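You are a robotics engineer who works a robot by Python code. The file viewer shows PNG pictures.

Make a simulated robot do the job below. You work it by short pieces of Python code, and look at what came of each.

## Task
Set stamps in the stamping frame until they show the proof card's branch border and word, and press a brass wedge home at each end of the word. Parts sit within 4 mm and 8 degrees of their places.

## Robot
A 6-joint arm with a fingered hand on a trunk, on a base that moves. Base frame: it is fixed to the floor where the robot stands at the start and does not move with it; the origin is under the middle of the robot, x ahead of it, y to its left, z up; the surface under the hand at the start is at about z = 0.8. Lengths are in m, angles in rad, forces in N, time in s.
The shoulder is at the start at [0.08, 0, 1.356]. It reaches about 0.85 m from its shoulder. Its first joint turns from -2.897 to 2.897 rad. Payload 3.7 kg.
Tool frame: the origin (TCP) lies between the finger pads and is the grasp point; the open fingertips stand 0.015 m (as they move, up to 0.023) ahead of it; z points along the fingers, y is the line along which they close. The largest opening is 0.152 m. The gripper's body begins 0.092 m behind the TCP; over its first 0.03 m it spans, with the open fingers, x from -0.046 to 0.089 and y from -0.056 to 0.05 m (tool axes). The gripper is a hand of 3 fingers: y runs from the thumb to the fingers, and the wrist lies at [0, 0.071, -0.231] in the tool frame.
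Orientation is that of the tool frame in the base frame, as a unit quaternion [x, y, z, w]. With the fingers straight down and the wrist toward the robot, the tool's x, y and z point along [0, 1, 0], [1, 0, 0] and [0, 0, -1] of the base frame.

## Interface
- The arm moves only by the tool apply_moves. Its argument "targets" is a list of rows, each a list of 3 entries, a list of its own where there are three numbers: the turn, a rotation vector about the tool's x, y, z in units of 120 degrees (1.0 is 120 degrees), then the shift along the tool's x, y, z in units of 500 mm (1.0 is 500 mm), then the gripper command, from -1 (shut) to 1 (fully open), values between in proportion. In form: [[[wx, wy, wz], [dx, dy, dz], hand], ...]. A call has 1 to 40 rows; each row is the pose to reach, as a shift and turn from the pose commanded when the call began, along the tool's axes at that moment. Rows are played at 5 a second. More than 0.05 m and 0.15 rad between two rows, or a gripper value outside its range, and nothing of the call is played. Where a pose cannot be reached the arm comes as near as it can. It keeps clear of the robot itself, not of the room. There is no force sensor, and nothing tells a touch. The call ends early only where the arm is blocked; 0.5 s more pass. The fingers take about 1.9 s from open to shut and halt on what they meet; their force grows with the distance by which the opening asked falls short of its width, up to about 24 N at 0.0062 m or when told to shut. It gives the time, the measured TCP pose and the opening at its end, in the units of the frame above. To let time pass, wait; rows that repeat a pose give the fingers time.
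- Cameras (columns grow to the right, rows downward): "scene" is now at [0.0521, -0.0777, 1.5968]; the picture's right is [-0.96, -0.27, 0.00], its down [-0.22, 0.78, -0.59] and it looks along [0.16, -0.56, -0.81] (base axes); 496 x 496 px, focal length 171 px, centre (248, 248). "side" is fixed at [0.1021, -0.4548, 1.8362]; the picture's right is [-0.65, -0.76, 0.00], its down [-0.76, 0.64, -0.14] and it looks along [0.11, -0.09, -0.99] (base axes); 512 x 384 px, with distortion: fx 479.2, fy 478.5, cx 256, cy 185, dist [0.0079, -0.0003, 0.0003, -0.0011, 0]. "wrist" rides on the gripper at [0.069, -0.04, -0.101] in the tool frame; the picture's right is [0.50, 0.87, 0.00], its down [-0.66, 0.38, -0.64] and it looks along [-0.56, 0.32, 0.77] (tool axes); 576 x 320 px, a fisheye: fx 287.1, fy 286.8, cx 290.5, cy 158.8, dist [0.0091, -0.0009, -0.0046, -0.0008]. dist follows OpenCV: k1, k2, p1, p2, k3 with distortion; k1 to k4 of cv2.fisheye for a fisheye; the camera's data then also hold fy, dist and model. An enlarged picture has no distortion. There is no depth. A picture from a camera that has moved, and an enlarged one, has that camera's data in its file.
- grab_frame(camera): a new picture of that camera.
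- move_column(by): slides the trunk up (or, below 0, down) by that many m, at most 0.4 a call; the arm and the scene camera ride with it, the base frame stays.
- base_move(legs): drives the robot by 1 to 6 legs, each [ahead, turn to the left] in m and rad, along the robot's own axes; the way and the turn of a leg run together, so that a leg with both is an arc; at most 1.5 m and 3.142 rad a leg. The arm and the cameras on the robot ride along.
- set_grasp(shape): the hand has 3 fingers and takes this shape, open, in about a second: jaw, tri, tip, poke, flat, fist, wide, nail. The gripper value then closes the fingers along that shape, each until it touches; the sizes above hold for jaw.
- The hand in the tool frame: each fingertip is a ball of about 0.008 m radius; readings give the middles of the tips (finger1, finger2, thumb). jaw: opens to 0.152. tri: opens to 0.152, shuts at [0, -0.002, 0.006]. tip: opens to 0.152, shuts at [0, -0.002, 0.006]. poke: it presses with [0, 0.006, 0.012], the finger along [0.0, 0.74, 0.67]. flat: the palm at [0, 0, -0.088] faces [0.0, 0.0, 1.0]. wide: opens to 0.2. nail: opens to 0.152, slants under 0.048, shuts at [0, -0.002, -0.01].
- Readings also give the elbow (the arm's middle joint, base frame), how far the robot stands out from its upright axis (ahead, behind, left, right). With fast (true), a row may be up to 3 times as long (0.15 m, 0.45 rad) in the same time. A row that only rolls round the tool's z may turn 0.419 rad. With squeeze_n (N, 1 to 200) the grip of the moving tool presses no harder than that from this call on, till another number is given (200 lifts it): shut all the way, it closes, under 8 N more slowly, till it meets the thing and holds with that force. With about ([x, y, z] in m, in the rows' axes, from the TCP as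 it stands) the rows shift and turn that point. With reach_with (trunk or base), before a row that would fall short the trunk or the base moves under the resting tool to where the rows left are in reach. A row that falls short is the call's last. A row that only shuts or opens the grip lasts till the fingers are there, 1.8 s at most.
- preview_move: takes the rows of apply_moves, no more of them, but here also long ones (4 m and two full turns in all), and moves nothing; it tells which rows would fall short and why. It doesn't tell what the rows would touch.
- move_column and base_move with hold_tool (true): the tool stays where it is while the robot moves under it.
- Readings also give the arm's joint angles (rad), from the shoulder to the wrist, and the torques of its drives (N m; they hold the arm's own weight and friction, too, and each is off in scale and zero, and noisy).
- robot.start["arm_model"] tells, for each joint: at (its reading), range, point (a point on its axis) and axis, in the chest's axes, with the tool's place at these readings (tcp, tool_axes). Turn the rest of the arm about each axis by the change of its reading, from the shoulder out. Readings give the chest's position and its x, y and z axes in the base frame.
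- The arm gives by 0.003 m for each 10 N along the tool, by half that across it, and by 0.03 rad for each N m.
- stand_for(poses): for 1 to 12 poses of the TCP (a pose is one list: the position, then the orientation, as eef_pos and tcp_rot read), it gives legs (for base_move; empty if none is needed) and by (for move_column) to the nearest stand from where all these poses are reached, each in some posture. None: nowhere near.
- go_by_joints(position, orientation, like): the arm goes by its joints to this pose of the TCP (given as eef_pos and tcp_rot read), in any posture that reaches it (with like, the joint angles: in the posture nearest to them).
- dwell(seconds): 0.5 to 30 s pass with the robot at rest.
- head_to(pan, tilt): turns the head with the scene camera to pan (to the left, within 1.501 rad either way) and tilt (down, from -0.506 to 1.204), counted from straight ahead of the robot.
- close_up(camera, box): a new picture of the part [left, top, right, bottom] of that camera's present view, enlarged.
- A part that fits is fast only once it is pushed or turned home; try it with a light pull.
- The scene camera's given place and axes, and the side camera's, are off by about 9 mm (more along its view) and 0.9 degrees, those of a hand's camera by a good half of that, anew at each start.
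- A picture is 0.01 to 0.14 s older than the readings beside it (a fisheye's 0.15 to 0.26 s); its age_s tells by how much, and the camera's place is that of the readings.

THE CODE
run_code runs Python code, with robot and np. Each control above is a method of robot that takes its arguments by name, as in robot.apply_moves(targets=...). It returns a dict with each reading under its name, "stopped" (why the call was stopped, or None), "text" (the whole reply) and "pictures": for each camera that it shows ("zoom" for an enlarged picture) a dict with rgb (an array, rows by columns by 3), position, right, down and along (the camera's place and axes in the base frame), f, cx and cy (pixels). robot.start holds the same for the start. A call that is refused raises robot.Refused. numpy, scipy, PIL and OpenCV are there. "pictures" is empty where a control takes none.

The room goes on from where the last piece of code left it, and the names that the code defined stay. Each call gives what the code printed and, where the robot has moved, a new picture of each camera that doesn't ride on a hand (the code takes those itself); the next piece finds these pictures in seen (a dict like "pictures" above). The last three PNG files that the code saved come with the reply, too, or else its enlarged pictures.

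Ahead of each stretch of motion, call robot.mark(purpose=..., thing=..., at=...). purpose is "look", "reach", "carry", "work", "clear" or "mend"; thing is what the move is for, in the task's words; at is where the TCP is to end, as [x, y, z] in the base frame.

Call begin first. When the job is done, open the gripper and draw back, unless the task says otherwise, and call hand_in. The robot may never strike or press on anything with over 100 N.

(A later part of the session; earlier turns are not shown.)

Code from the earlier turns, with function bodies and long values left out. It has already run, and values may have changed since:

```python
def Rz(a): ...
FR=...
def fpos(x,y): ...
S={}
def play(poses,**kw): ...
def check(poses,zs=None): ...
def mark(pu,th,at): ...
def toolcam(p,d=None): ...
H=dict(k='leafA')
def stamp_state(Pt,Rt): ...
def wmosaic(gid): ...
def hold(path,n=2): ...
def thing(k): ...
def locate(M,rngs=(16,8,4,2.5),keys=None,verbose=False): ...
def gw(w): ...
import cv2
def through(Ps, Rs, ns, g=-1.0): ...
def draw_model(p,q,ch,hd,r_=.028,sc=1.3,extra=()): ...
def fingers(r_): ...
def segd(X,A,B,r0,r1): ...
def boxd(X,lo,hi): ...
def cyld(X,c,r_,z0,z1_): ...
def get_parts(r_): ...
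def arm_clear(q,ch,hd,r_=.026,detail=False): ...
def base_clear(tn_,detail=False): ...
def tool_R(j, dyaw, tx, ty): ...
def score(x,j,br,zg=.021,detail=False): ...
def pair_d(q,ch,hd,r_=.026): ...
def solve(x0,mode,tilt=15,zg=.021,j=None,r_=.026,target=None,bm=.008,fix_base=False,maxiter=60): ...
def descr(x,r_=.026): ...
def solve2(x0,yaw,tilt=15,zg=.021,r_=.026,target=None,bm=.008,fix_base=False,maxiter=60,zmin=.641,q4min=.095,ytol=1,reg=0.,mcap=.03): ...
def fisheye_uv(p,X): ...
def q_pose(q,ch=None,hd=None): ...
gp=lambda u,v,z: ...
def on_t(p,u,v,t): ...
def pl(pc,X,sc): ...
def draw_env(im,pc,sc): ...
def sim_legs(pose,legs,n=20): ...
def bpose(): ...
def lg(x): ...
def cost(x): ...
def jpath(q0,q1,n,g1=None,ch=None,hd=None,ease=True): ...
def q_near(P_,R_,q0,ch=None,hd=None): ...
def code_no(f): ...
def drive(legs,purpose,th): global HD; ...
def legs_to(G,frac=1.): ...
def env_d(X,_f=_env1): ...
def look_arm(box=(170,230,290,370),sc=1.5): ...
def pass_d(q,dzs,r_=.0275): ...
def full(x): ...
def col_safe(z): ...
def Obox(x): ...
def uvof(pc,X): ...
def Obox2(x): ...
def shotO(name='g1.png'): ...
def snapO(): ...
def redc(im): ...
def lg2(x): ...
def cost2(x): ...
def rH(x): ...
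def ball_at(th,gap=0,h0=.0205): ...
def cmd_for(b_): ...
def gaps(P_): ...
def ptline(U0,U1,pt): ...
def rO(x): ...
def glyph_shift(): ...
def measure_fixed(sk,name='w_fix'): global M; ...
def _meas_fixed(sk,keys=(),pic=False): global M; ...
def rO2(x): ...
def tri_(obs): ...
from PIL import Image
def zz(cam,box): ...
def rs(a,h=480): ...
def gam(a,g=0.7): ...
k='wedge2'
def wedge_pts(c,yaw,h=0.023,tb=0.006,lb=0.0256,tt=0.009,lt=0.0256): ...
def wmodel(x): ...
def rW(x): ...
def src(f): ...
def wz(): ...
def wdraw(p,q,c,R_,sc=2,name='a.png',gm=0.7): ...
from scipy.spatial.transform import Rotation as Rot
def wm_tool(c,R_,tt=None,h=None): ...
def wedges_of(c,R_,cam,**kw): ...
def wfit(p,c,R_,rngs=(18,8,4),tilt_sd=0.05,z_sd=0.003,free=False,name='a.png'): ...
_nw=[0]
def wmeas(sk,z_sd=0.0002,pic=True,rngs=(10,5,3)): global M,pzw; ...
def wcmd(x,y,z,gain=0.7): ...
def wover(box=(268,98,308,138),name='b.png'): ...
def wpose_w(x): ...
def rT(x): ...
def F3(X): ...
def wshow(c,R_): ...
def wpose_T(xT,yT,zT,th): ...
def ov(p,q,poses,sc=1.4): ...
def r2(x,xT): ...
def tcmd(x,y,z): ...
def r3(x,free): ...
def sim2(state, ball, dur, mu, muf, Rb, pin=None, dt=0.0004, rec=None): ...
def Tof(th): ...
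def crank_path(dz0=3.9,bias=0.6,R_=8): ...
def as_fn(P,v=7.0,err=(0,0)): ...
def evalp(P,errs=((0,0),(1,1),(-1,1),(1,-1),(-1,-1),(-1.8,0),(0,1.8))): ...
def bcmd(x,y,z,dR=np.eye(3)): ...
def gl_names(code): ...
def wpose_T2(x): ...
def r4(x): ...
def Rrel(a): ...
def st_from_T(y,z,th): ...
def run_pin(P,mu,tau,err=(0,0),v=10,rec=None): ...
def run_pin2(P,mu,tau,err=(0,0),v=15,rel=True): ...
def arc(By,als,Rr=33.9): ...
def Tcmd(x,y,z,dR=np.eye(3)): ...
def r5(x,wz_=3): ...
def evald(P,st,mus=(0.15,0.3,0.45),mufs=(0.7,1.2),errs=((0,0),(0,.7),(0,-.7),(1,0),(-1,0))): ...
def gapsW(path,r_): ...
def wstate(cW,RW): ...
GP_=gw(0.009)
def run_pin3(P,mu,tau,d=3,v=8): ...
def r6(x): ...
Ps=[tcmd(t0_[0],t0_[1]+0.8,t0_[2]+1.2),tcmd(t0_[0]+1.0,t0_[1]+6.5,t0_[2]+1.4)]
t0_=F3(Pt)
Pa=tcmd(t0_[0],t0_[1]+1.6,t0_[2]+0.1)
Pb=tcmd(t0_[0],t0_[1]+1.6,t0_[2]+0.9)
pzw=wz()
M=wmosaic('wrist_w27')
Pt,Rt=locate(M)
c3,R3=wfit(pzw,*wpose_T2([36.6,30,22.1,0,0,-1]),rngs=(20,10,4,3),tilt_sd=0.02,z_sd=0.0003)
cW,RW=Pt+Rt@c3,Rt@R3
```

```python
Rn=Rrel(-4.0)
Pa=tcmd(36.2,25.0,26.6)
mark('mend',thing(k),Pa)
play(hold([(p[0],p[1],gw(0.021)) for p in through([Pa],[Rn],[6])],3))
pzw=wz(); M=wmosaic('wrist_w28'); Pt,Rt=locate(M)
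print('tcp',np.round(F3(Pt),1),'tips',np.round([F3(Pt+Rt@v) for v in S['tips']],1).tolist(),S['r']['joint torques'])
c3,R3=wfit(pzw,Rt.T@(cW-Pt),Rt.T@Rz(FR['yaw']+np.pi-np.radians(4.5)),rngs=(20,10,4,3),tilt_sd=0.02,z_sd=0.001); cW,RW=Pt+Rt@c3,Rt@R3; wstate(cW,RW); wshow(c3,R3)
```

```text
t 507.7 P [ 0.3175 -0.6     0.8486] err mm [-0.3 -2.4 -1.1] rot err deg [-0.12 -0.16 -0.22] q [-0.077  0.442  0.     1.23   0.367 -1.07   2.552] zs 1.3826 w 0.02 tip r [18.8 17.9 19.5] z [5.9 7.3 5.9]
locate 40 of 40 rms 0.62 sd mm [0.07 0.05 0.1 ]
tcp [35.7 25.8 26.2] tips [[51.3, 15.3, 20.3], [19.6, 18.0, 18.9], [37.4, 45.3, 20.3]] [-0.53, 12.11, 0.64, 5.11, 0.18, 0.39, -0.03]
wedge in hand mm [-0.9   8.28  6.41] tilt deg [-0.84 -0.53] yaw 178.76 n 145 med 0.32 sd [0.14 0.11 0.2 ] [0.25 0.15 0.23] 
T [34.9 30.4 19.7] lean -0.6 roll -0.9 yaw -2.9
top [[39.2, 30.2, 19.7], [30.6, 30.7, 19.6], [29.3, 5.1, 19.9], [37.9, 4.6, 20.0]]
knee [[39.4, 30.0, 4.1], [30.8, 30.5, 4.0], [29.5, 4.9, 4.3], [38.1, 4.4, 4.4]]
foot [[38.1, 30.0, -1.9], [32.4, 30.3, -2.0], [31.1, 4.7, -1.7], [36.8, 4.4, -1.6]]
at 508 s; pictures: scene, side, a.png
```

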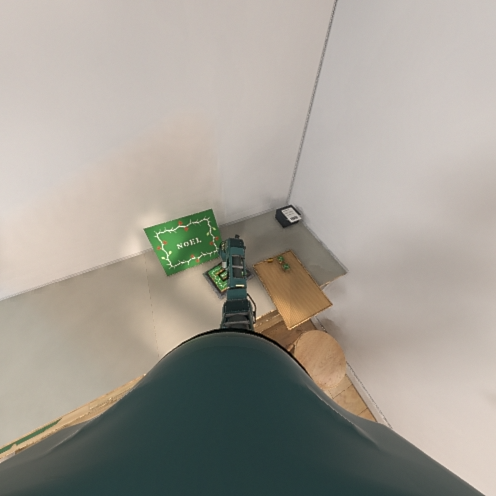

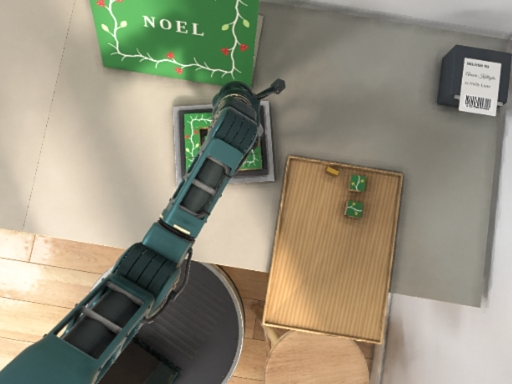

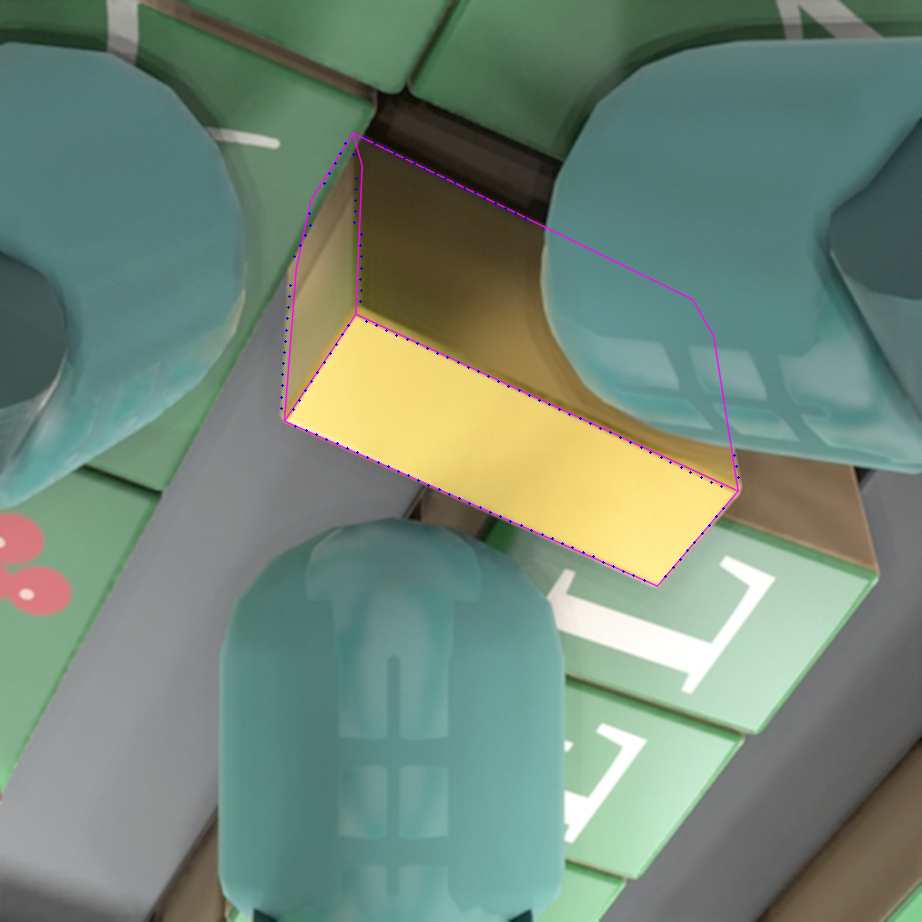

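```python
cam_=toolcam(pzw)['position']; c3b=cam_+(c3-cam_)*(0.0043-cam_[2])/(c3[2]-cam_[2]); print(c3b)
mark('mend',thing(k),S['Pc'])
play([(S['Pc'],S['Rc'],-1.0)]*3,squeeze_n=3)
pzw=wz(); M=wmosaic('wrist_w29'); Pt,Rt=locate(M)
print('tcp',np.round(F3(Pt),1),'tips',np.round([F3(Pt+Rt@v) for v in S['tips']],1).tolist(),S['r']['joint torques'])
c3,R3=wfit(pzw,c3b,R3,rngs=(16,8,4,3),tilt_sd=0.02,z_sd=0.0002); cW,RW=Pt+Rt@c3,Rt@R3; wstate(cW,RW); wshow(c3,R3)
```

```text
[0.0004 0.0073 0.0043]
t 509.0 P [ 0.3174 -0.5999  0.8486] err mm [-0.4 -2.3 -1.1] rot err deg [-0.12 -0.16 -0.22] q [-0.077  0.442  0.     1.23   0.367 -1.07   2.552] zs 1.3826 w 0.0076 tip r [12.7 11.7 10.8] z [5.3 6.7 4.9]
locate 37 of 37 rms 0.63 sd mm [0.08 0.05 0.1 ]
tcp [36.  26.1 25.9] tips [[46.4, 18.7, 20.6], [25.2, 21.5, 19.2], [37.0, 36.8, 21.0]] [-0.14, 11.23, 0.38, 5.52, 0.11, 0.34, -0.04]
wedge in hand mm [-0.33  8.5   5.06] tilt deg [-0.33 -1.66] yaw 176.65 n 42 med 0.1 sd [0.34 0.37 0.51] [0.8  0.29 0.64] 
T [35.2 30.4 20.5] lean -1.8 roll -0.3 yaw -0.7
top [[39.5, 30.4, 20.5], [30.9, 30.5, 20.4], [30.6, 4.8, 21.3], [39.2, 4.7, 21.3]]
knee [[39.6, 29.9, 4.9], [31.0, 30.0, 4.9], [30.6, 4.3, 5.7], [39.3, 4.2, 5.7]]
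foot [[38.2, 29.7, -1.1], [32.5, 29.8, -1.1], [32.1, 4.1, -0.3], [37.8, 4.1, -0.3]]
at 509 s; pictures: scene, side, a.png
```

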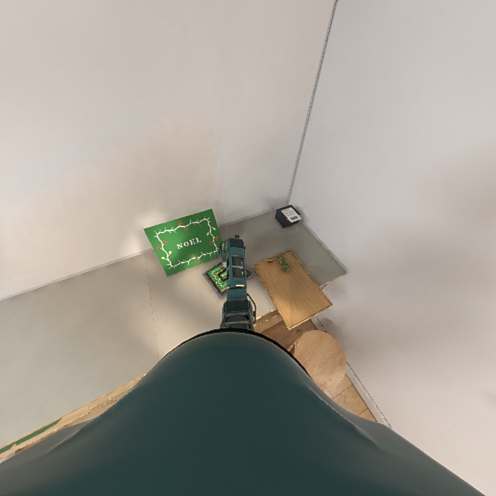

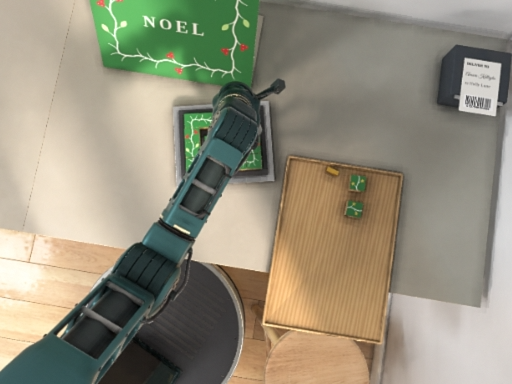

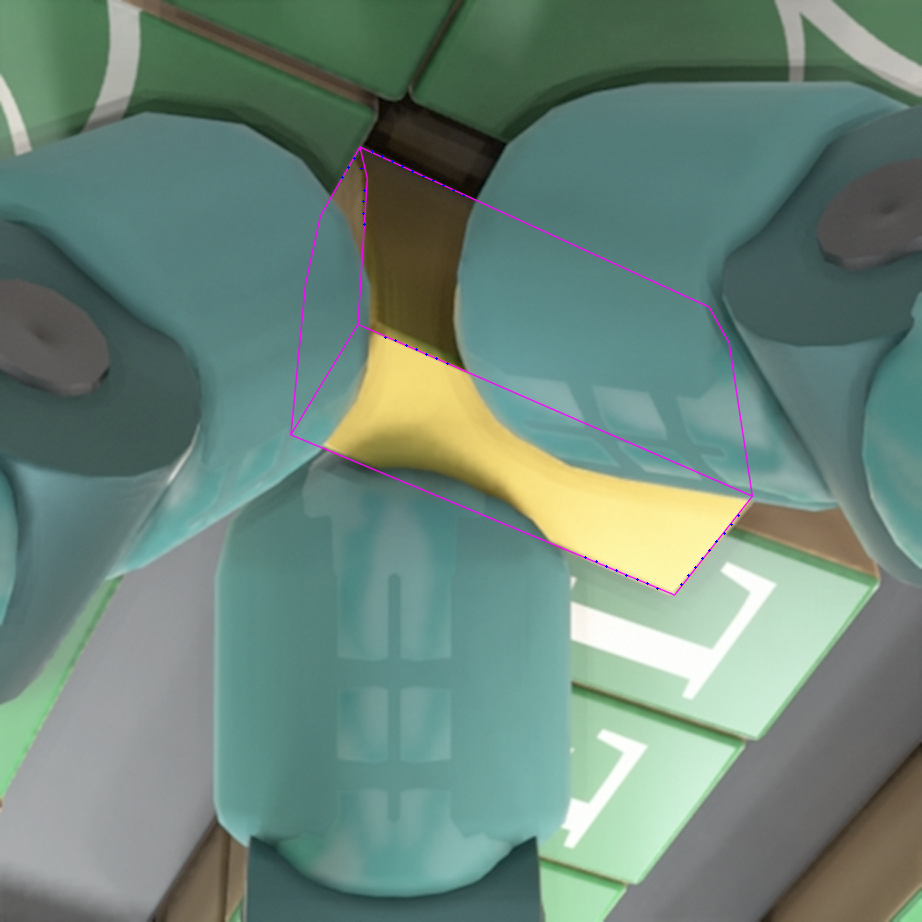

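```python
cam_=toolcam(pzw)['position']; c3b=cam_+(c3-cam_)*(0.0041-cam_[2])/(c3[2]-cam_[2])
def wfit_z(p,c,R_,**kw):
    cz=c[2]; c2_,R2_=wfit(p,c,R_,**kw); cam_=toolcam(p)['position']
    return cam_+(c2_-cam_)*(cz-cam_[2])/(c2_[2]-cam_[2]),R2_
H.update(c=c3b,R=R3.copy(),flip=1); wshow(H['c'],H['R'])
def onplane(p,uv,zf):
    q=toolcam(p); d=q['along']+q['right']*(uv[0]-q['cx'])/q['f']+q['down']*(uv[1]-q['cy'])/q['f']
    o=Pt+Rt@q['position']; d=Rt@d; return F3(o+d*(FR['zw']+zf/1000-o[2])/d[2])
print('L corners',[np.round(onplane(pzw,np.array(u)/1.6,11.3),1) for u in ((878,578),(757,738),(745,742),(638,880))])
def wcmd2(x,y,z,lean=0.0,gain=1.0):
    cw,Rw,b=stamp_state(Pt,Rt)
    Rg=Rz(FR['yaw']+H.get('flip',0)*np.pi)@Rot.from_rotvec([np.radians(lean)*(-1 if H.get('flip',0) else 1),0,0]).as_matrix()
    dR=Rot.from_rotvec(Rot.from_matrix(Rg@Rw.T).as_rotvec()*gain).as_matrix()
    tb=fpos(x/1000,y/1000)+[0,0,FR['zw']+z/1000]
    return S['Pc']+(tb+dR@(Pt-b)-Pt), dR@S['Rc']
b0=F3(stamp_state(Pt,Rt)[2]); print(b0)
W_=[wcmd2(b0[0]+0.5,b0[1]-1.5,2.2,-2.5,0.2),wcmd2(38.8,-0.3,1.8,-2.5)]
print(np.degrees(Rot.from_matrix(W_[1][1]@S['Rc'].T).as_rotvec()))
path=through([w[0] for w in W_],[w[1] for w in W_],[3,8])
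print(check(path))
```

```text
top [[40.2, 30.8, 21.5], [31.5, 30.9, 21.4], [31.2, 5.2, 22.2], [39.8, 5.1, 22.3]]
knee [[40.2, 30.3, 5.9], [31.6, 30.4, 5.8], [31.3, 4.8, 6.6], [39.9, 4.6, 6.7]]
foot [[38.8, 30.1, -0.1], [33.1, 30.2, -0.2], [32.8, 4.5, 0.6], [38.5, 4.5, 0.7]]
L corners [array([ 30.5, -11.8,  11.3]), array([ 14.4, -12.6,  11.3]), array([ 13.7, -12. ,  11.3]), array([ -2. , -12.6,  11.3])]
[35.7919 17.3065 -0.1499]
[0.6347 0.3819 0.7419]
rows 11 margin 0.449 q4 1.24 elbow z 1.083 step 0.01
True
at 509 s; pictures: none, as the robot has not moved
```

```python
W_=[wcmd2(b0[0]+0.5,b0[1]-1.5,2.2,-3.5,0.2),wcmd2(38.8,-0.3,1.8,-3.5)]
path=through([w[0] for w in W_],[w[1] for w in W_],[3,8])
mark('carry',thing(k),path[-1][0])
play(hold(path,3))
def wmeas2(pic=True):
    global M,pzw,Pt,Rt
    _nw[0]+=1
    pzw=wz(); c,R_=wfit_z(pzw,H['c'],H['R'],rngs=(12,6,3),z_sd=0.0002,tilt_sd=0.02,name='a.png' if pic else None); H.update(c=c,R=R_)
    M=wmosaic('wrist_x%d'%_nw[0]); Pt,Rt=locate(M)
    wstate(Pt+Rt@c,Rt@R_); print('foot',np.round([F3(Pt+Rt@v) for v in wm_tool(c,R_)[2]],1).tolist())
    print('tcp',np.round(F3(Pt),1),'tips',np.round([F3(Pt+Rt@v) for v in S['tips']],1).tolist(),S['r']['joint torques'])
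wmeas2(); wover()
```

```text
t 512.3 P [ 0.3022 -0.5914  0.8526] err mm [-0.3 -1.4  1.2] rot err deg [-0.24  0.06  0.06] q [-0.052  0.424  0.     1.278  0.367 -1.136  2.527] zs 1.3826 w 0.0076 tip r [13.9 11.9 10.2] z [5.9 5.5 5.6]
wedge in hand mm [0.29 8.38 4.12] tilt deg [-2.07  1.57] yaw 178.65 n 47 med 0.03 sd [0.12 0.15 0.17] [0.46 0.24 0.37] 
locate 38 of 40 rms 0.66 sd mm [0.06 0.06 0.07]
T [40.3 12.7 24.4] lean -0.3 roll -2.1 yaw -1.7
foot [[43.9, 12.5, 3.0], [38.2, 12.7, 2.7], [37.5, -12.9, 2.9], [43.2, -13.1, 3.1]]
tcp [40.   8.4 28.3] tips [[51.8, 0.7, 22.7], [29.4, 2.8, 23.0], [40.1, 18.5, 22.4]] [-0.47, 11.25, 0.13, 5.66, 0.21, 0.35, 0.06]
[[43.92, 12.53], [38.23, 12.7], [37.47, -12.93], [43.16, -13.09]]
at 512 s; pictures: scene, side, a.png, b.png
```

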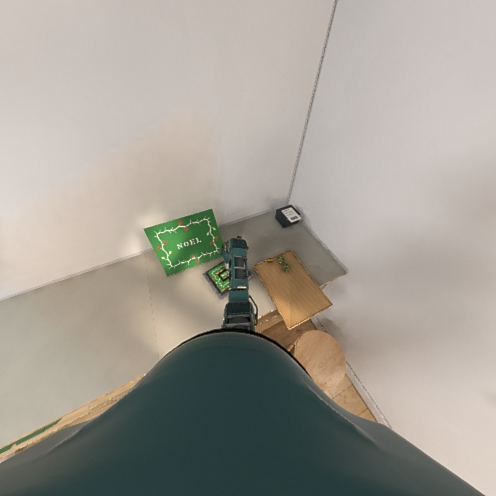

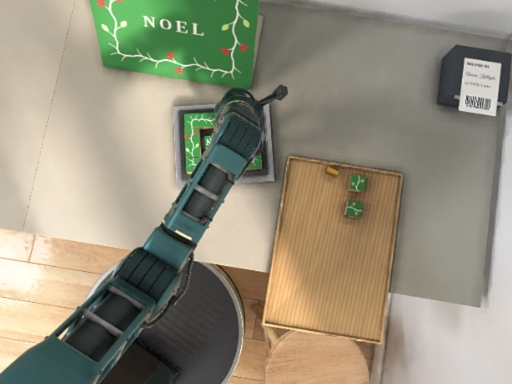

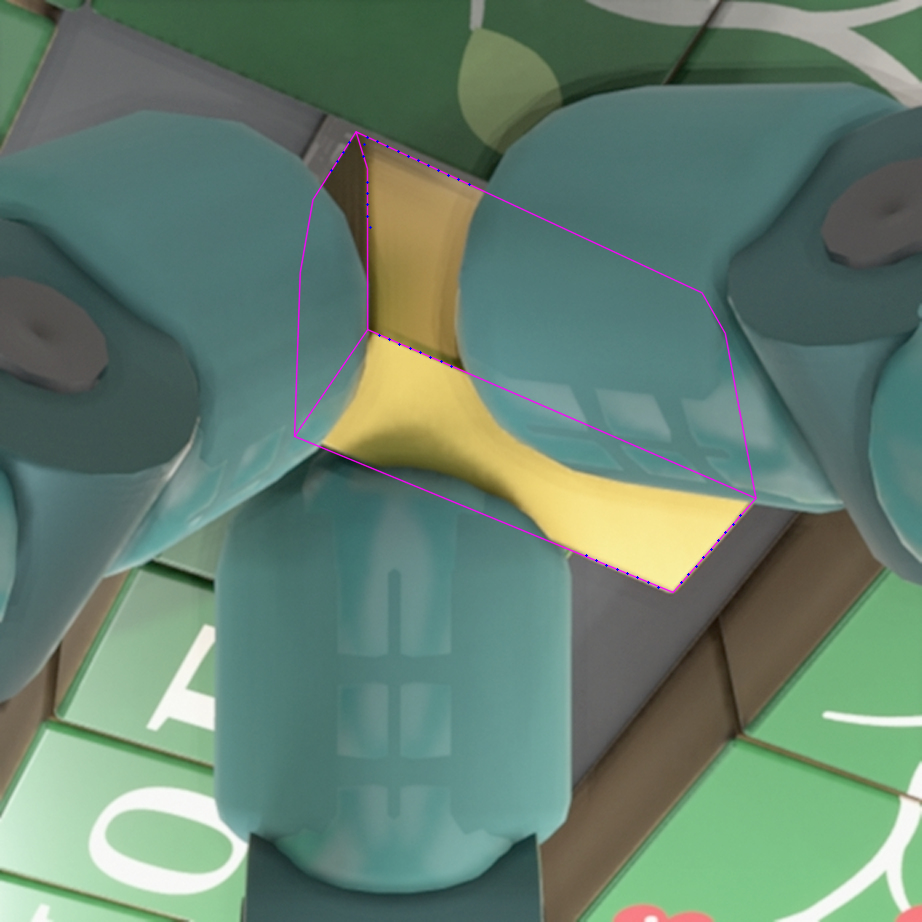

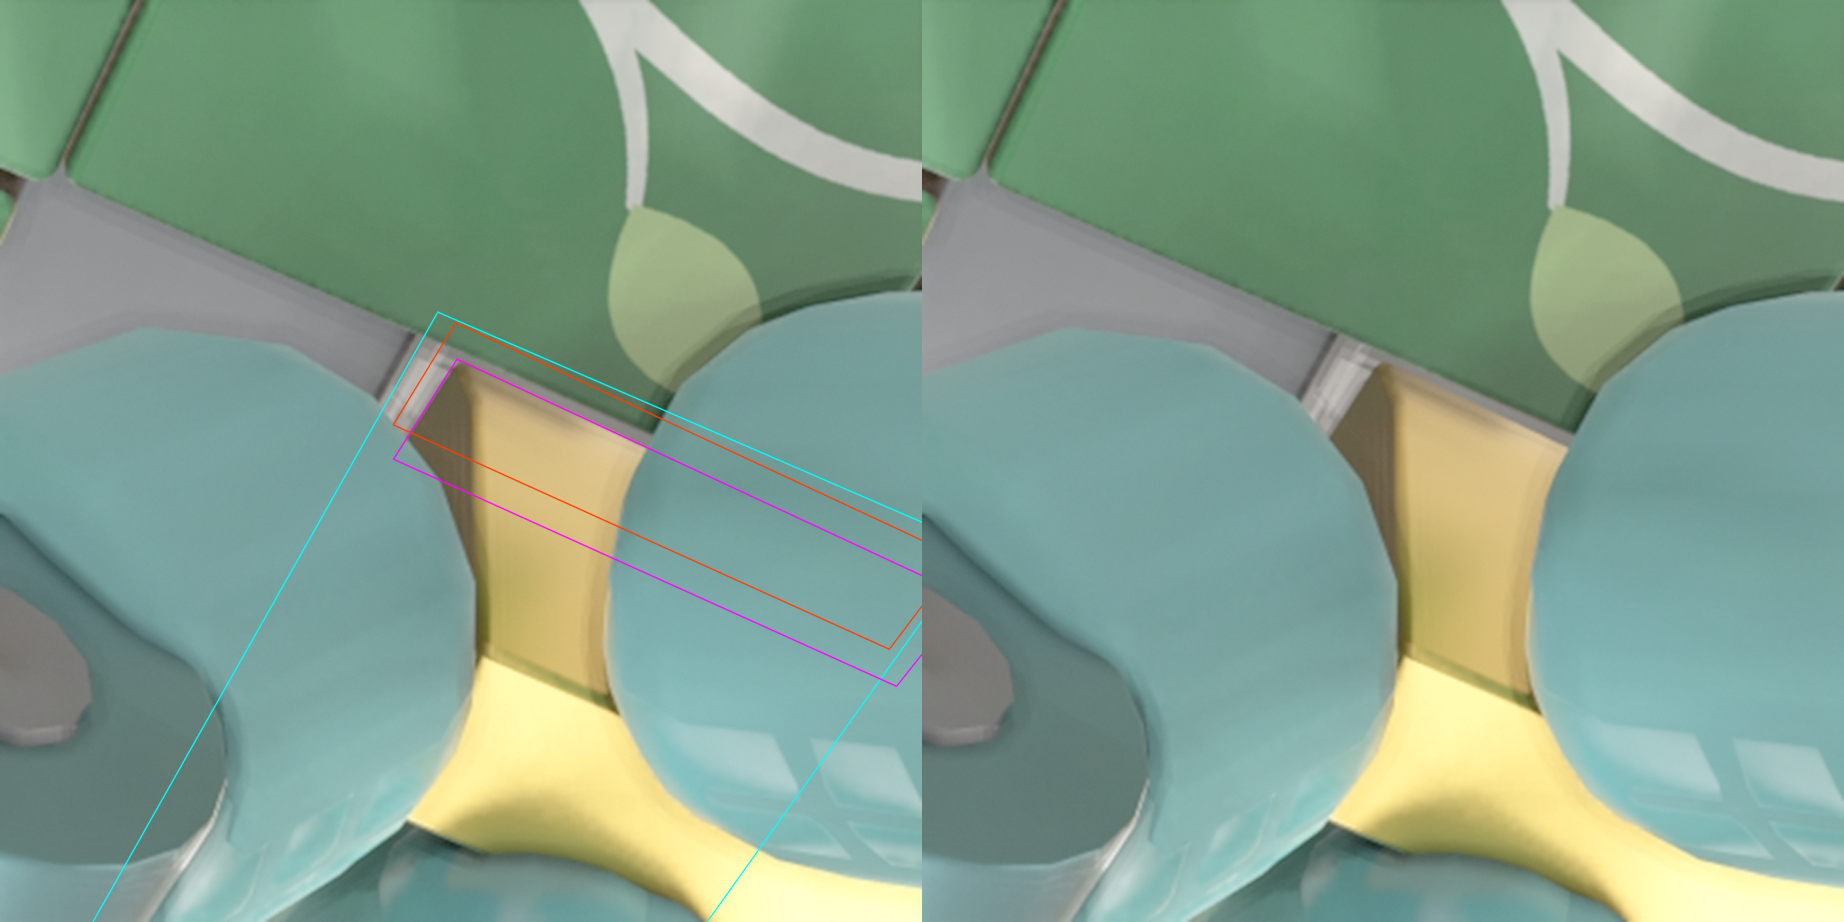

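```python
Pa,Ra=wcmd2(38.9,-0.2,1.7,-2.5,gain=0.8)
mark('carry',thing(k),Pa)
play(hold(through([Pa],[Ra],[4]),3))
wmeas2(); wover()
```

```text
t 514.2 P [ 0.3023 -0.5927  0.8509] err mm [-1.6 -3.3  0.6] rot err deg [-0.19  0.05  0.16] q [-0.049  0.461  0.     1.218  0.384 -1.166  2.51 ] zs 1.3826 w 0.0076 tip r [13.9 12.1 10.2] z [5.9 7.3 5.6]
wedge in hand mm [0.06 8.79 4.58] tilt deg [-2.8   2.63] yaw 179.52 n 47 med 0.1 sd [0.21 0.24 0.29] [0.63 0.28 0.45] 
locate 36 of 38 rms 0.59 sd mm [0.07 0.05 0.07]
T [38.8 13.1 23.4] lean -1.1 roll -1.1 yaw -1.1
foot [[42.1, 12.6, 1.9], [36.4, 12.7, 1.7], [35.9, -12.9, 2.2], [41.6, -13.0, 2.3]]
tcp [38.6  9.1 27.2] tips [[50.3, 1.5, 21.4], [28.0, 2.4, 20.6], [38.2, 18.9, 20.9]] [-0.34, 11.25, 0.79, 5.74, 0.2, 0.39, -0.07]
[[42.06, 12.62], [36.36, 12.74], [35.85, -12.89], [41.55, -13.01]]
at 514 s; pictures: scene, side, a.png, b.png
```

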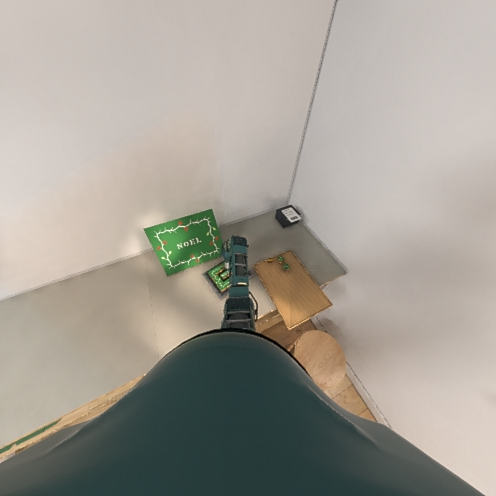

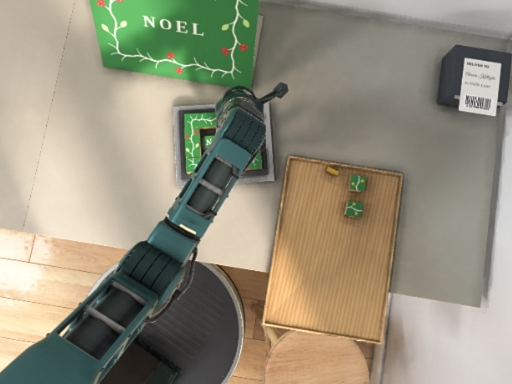

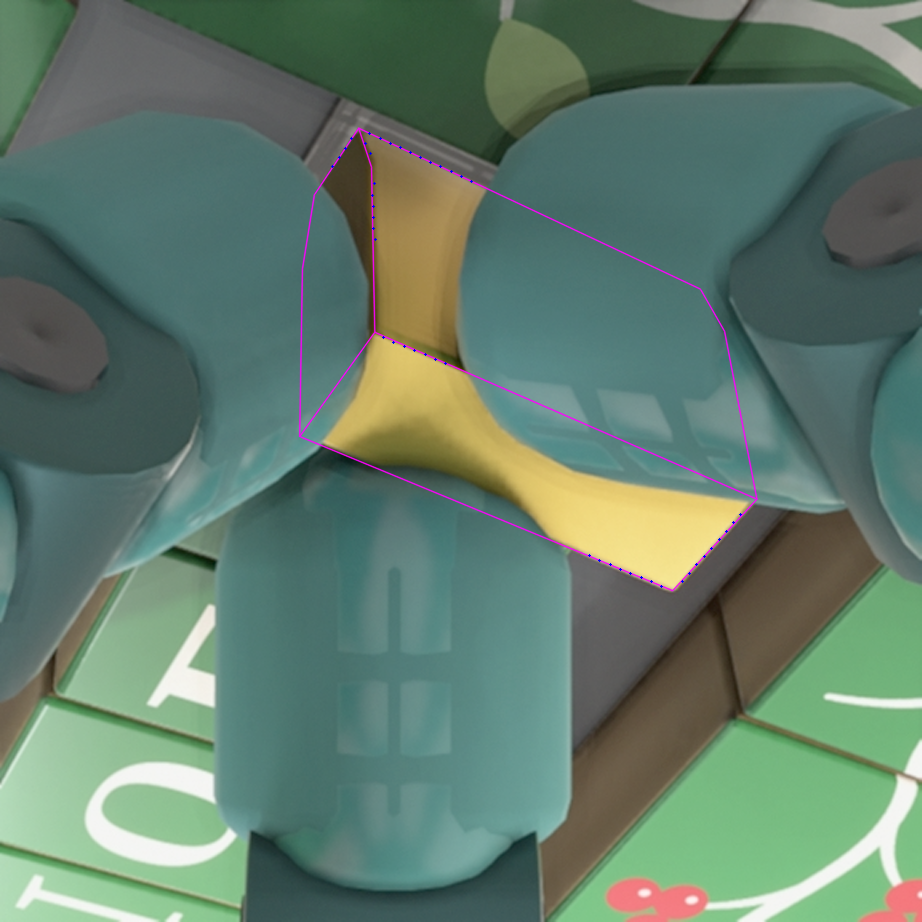

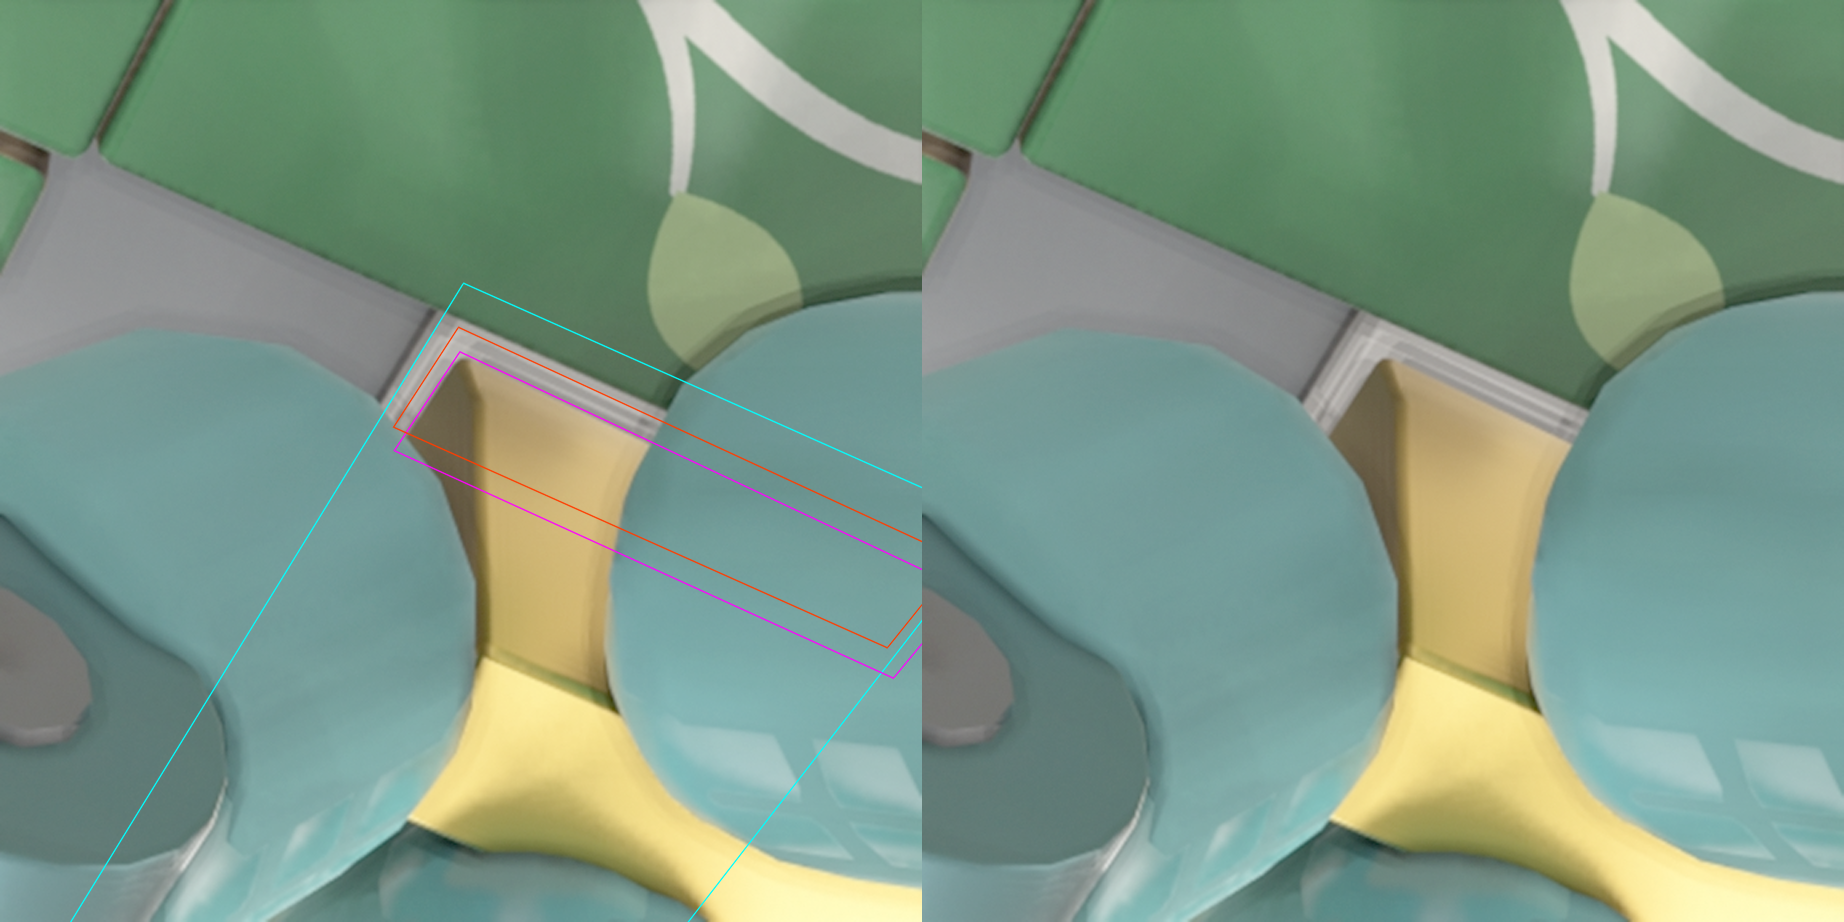

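```python
t0_=F3(Pt); Pa=tcmd(t0_[0],t0_[1]+0.3,24.4)
mark('carry',thing(k),Pa)
play(hold(through([Pa],[S['Rc']],[4]),2))
wmeas2(); wover()
```

```text
t 515.9 P [ 0.3024 -0.5919  0.8493] err mm [-1.7 -2.3  1.7] rot err deg [-0.19  0.05  0.16] q [-0.049  0.461  0.     1.208  0.386 -1.157  2.506] zs 1.3827 w 0.0068 tip r [13.3 11.  12.4] z [6.2 6.  6.2]
wedge in hand mm [-0.1   8.96  4.68] tilt deg [-3.04  1.7 ] yaw 180.0 n 49 med 0.2 sd [0.19 0.18 0.26] [0.45 0.28 0.33] 
locate 36 of 38 rms 0.61 sd mm [0.07 0.05 0.07]
T [38.9 13.  21. ] lean -1.9 roll -1.4 yaw -1.6
foot [[42.3, 12.2, -0.5], [36.6, 12.4, -0.6], [35.8, -13.2, 0.2], [41.5, -13.4, 0.4]]
tcp [38.7  9.2 25. ] tips [[49.4, 1.2, 19.0], [28.9, 3.4, 19.7], [39.3, 21.1, 18.0]] [-0.49, 10.74, 0.26, 5.18, 0.16, 0.27, 0.03]
[[42.26, 12.22], [36.57, 12.38], [35.83, -13.24], [41.53, -13.4]]
at 516 s; pictures: scene, side, a.png, b.png
```

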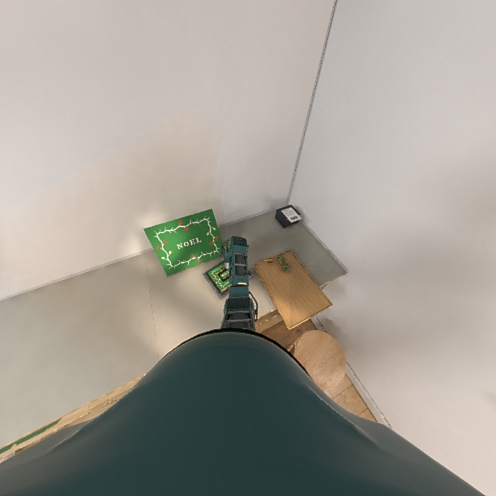

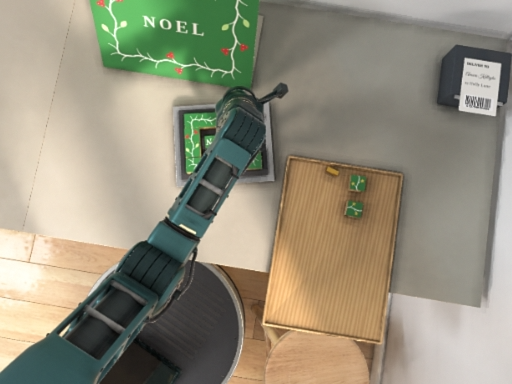

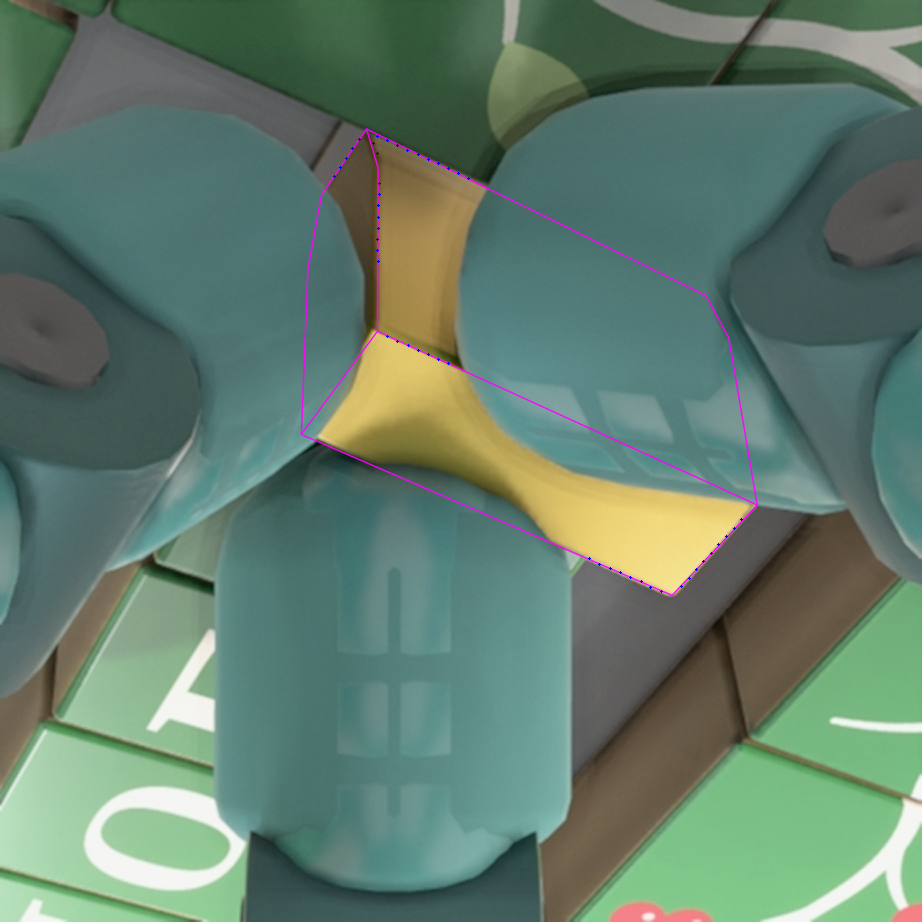

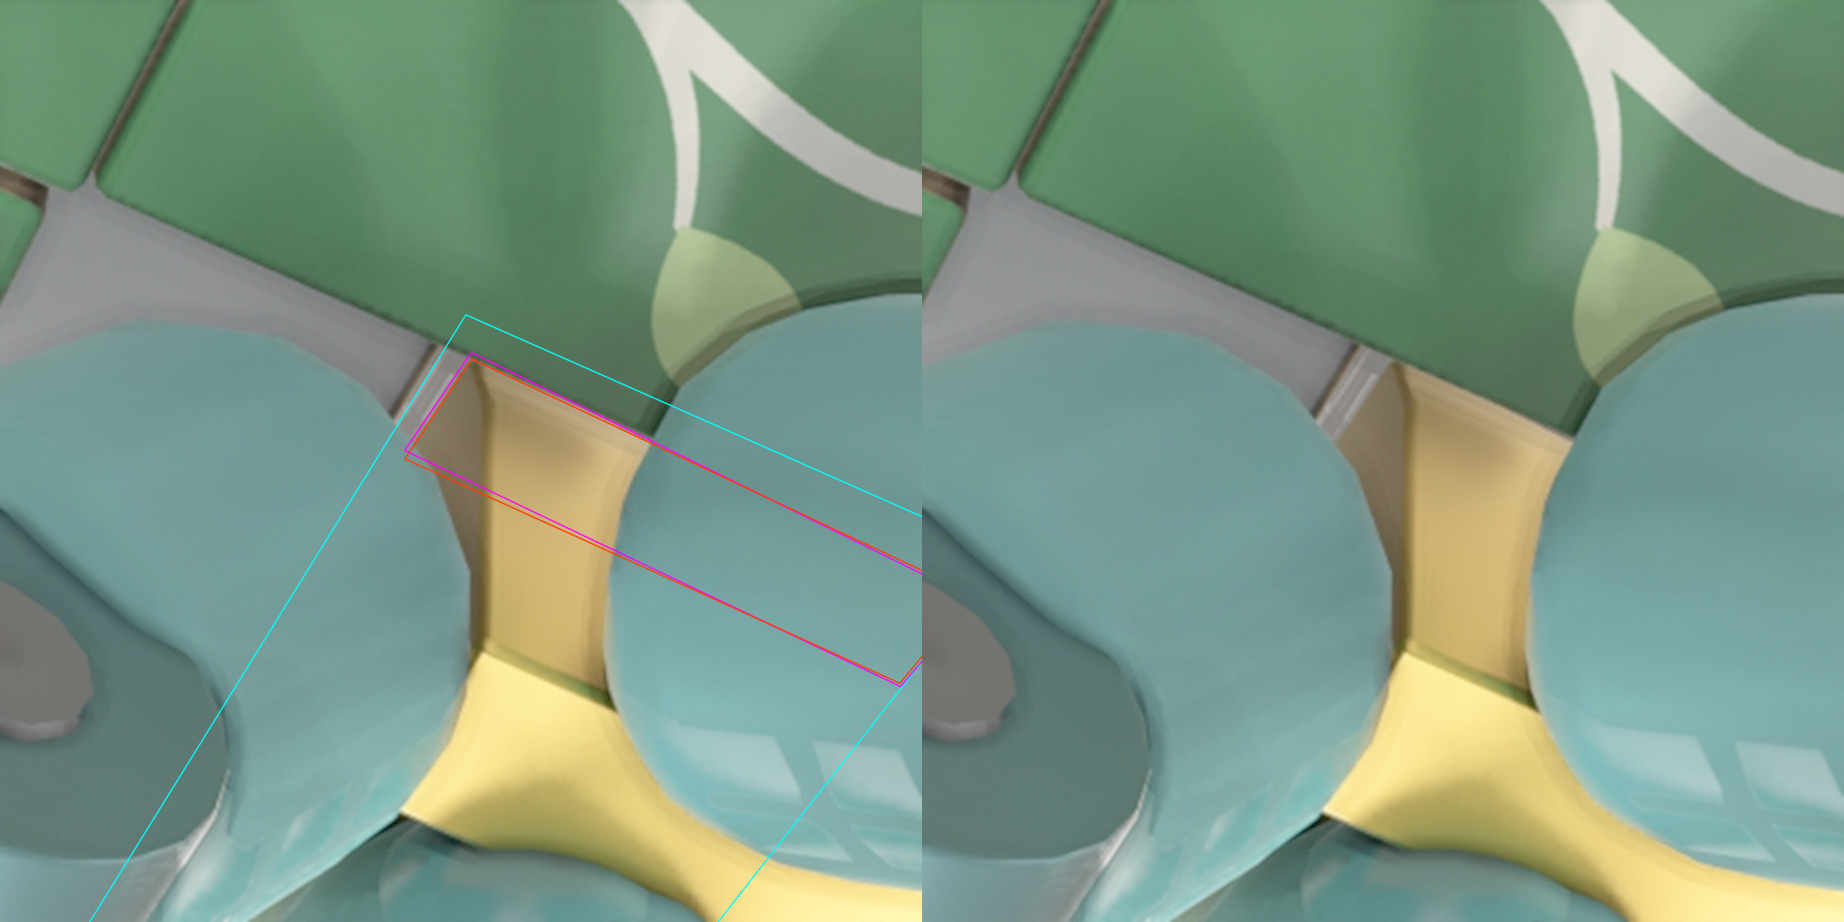

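```python
t0_=F3(Pt); Pa=tcmd(t0_[0],t0_[1]+1.7,t0_[2]-0.4)
mark('carry',thing(k),Pa)
play(hold(through([Pa],[S['Rc']],[3]),2))
wmeas2(); wover()
```

```text
t 517.4 P [ 0.3038 -0.5921  0.8491] err mm [-1.7 -1.5  1.9] rot err deg [-0.19  0.05  0.16] q [-0.049  0.466  0.     1.201  0.386 -1.154  2.506] zs 1.3827 w 0.0069 tip r [13.3 11.  10.9] z [6.2 6.  6. ]
wedge in hand mm [-0.01  8.83  4.44] tilt deg [-2.87  1.77] yaw 179.5 n 47 med 0.19 sd [0.2  0.22 0.28] [0.54 0.28 0.41] 
locate 37 of 41 rms 0.67 sd mm [0.07 0.05 0.07]
T [38.9 13.8 21. ] lean -1.8 roll -1.2 yaw -1.1
foot [[42.2, 13.0, -0.5], [36.5, 13.2, -0.6], [36.0, -12.5, 0.2], [41.7, -12.6, 0.3]]
tcp [38.8  9.9 25. ] tips [[49.6, 2.0, 18.9], [29.1, 4.1, 19.6], [38.9, 20.4, 18.3]] [-0.48, 9.83, 0.26, 5.21, 0.1, 0.34, -0.01]
[[42.19, 13.04], [36.49, 13.15], [35.97, -12.47], [41.67, -12.58]]
at 517 s; pictures: scene, side, a.png, b.png
```

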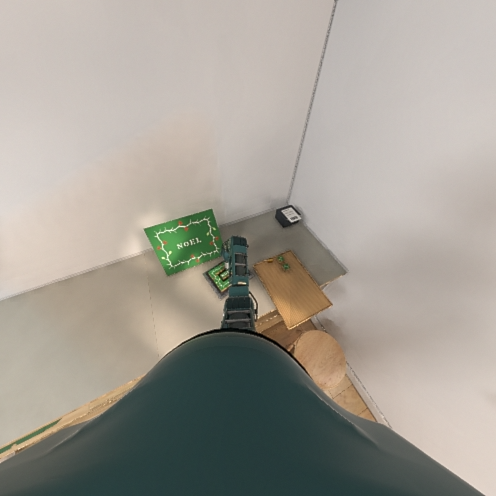

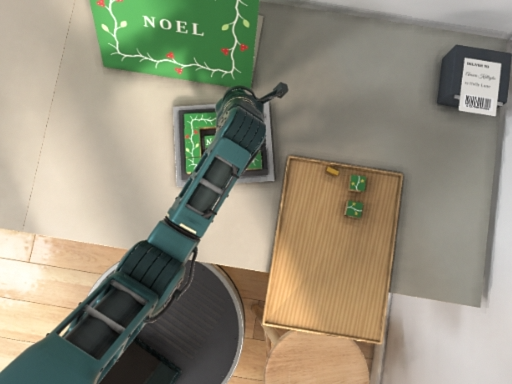

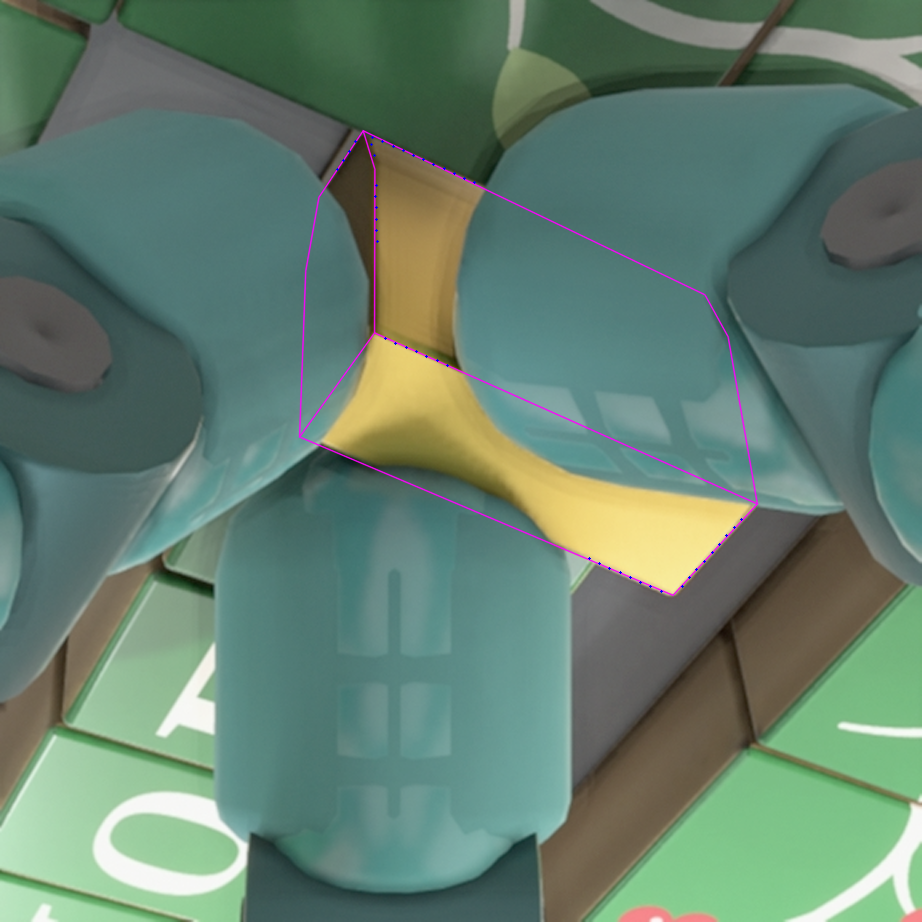

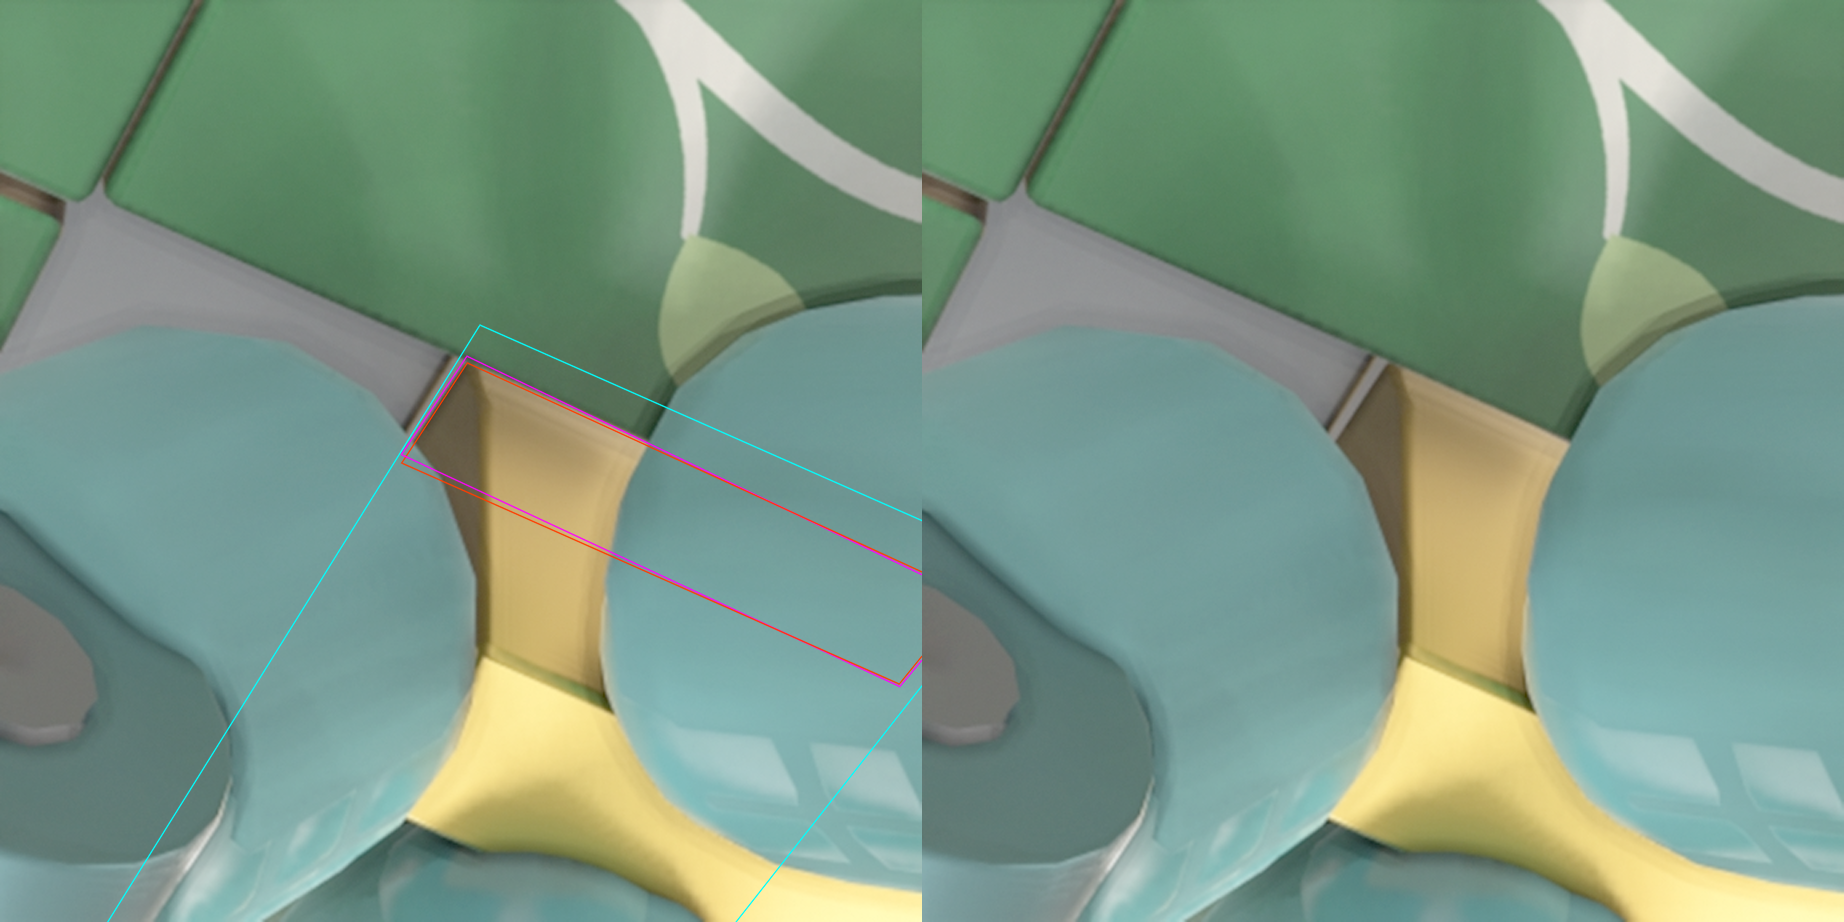

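```python
t0_=F3(Pt); Pa=tcmd(t0_[0],t0_[1]+0.9,t0_[2]-0.1)
mark('carry',thing(k),Pa)
play(hold(through([Pa],[S['Rc']],[2]),2))
wmeas2(pic=False); wover()
```

```text
t 518.7 P [ 0.3044 -0.5937  0.8492] err mm [-1.8 -2.5  2.1] rot err deg [-0.09  0.11  0.  ] q [-0.051  0.468  0.     1.196  0.384 -1.15   2.506] zs 1.3817 w 0.007 tip r [13.3 11.9 10.9] z [6.2 6.3 6. ]
wedge in hand mm [0.13 9.04 4.21] tilt deg [-2.6   1.35] yaw -179.67 n 50 med 0.5 sd [0.16 0.16 0.21] [0.45 0.31 0.34] 
locate 35 of 39 rms 0.68 sd mm [0.08 0.06 0.08]
T [39.  14.5 20.9] lean -2.2 roll -1.0 yaw -2.0
foot [[42.2, 13.5, -0.6], [36.5, 13.7, -0.7], [35.6, -11.9, 0.3], [41.3, -12.1, 0.4]]
tcp [38.7 10.9 25. ] tips [[49.5, 3.0, 18.9], [28.1, 5.0, 19.3], [38.8, 21.4, 18.3]] [-0.94, 10.73, 0.16, 4.99, 0.26, 0.41, -0.08]
[[42.19, 13.53], [36.5, 13.72], [35.6, -11.88], [41.29, -12.08]]
at 519 s; pictures: scene, side, b.png
```

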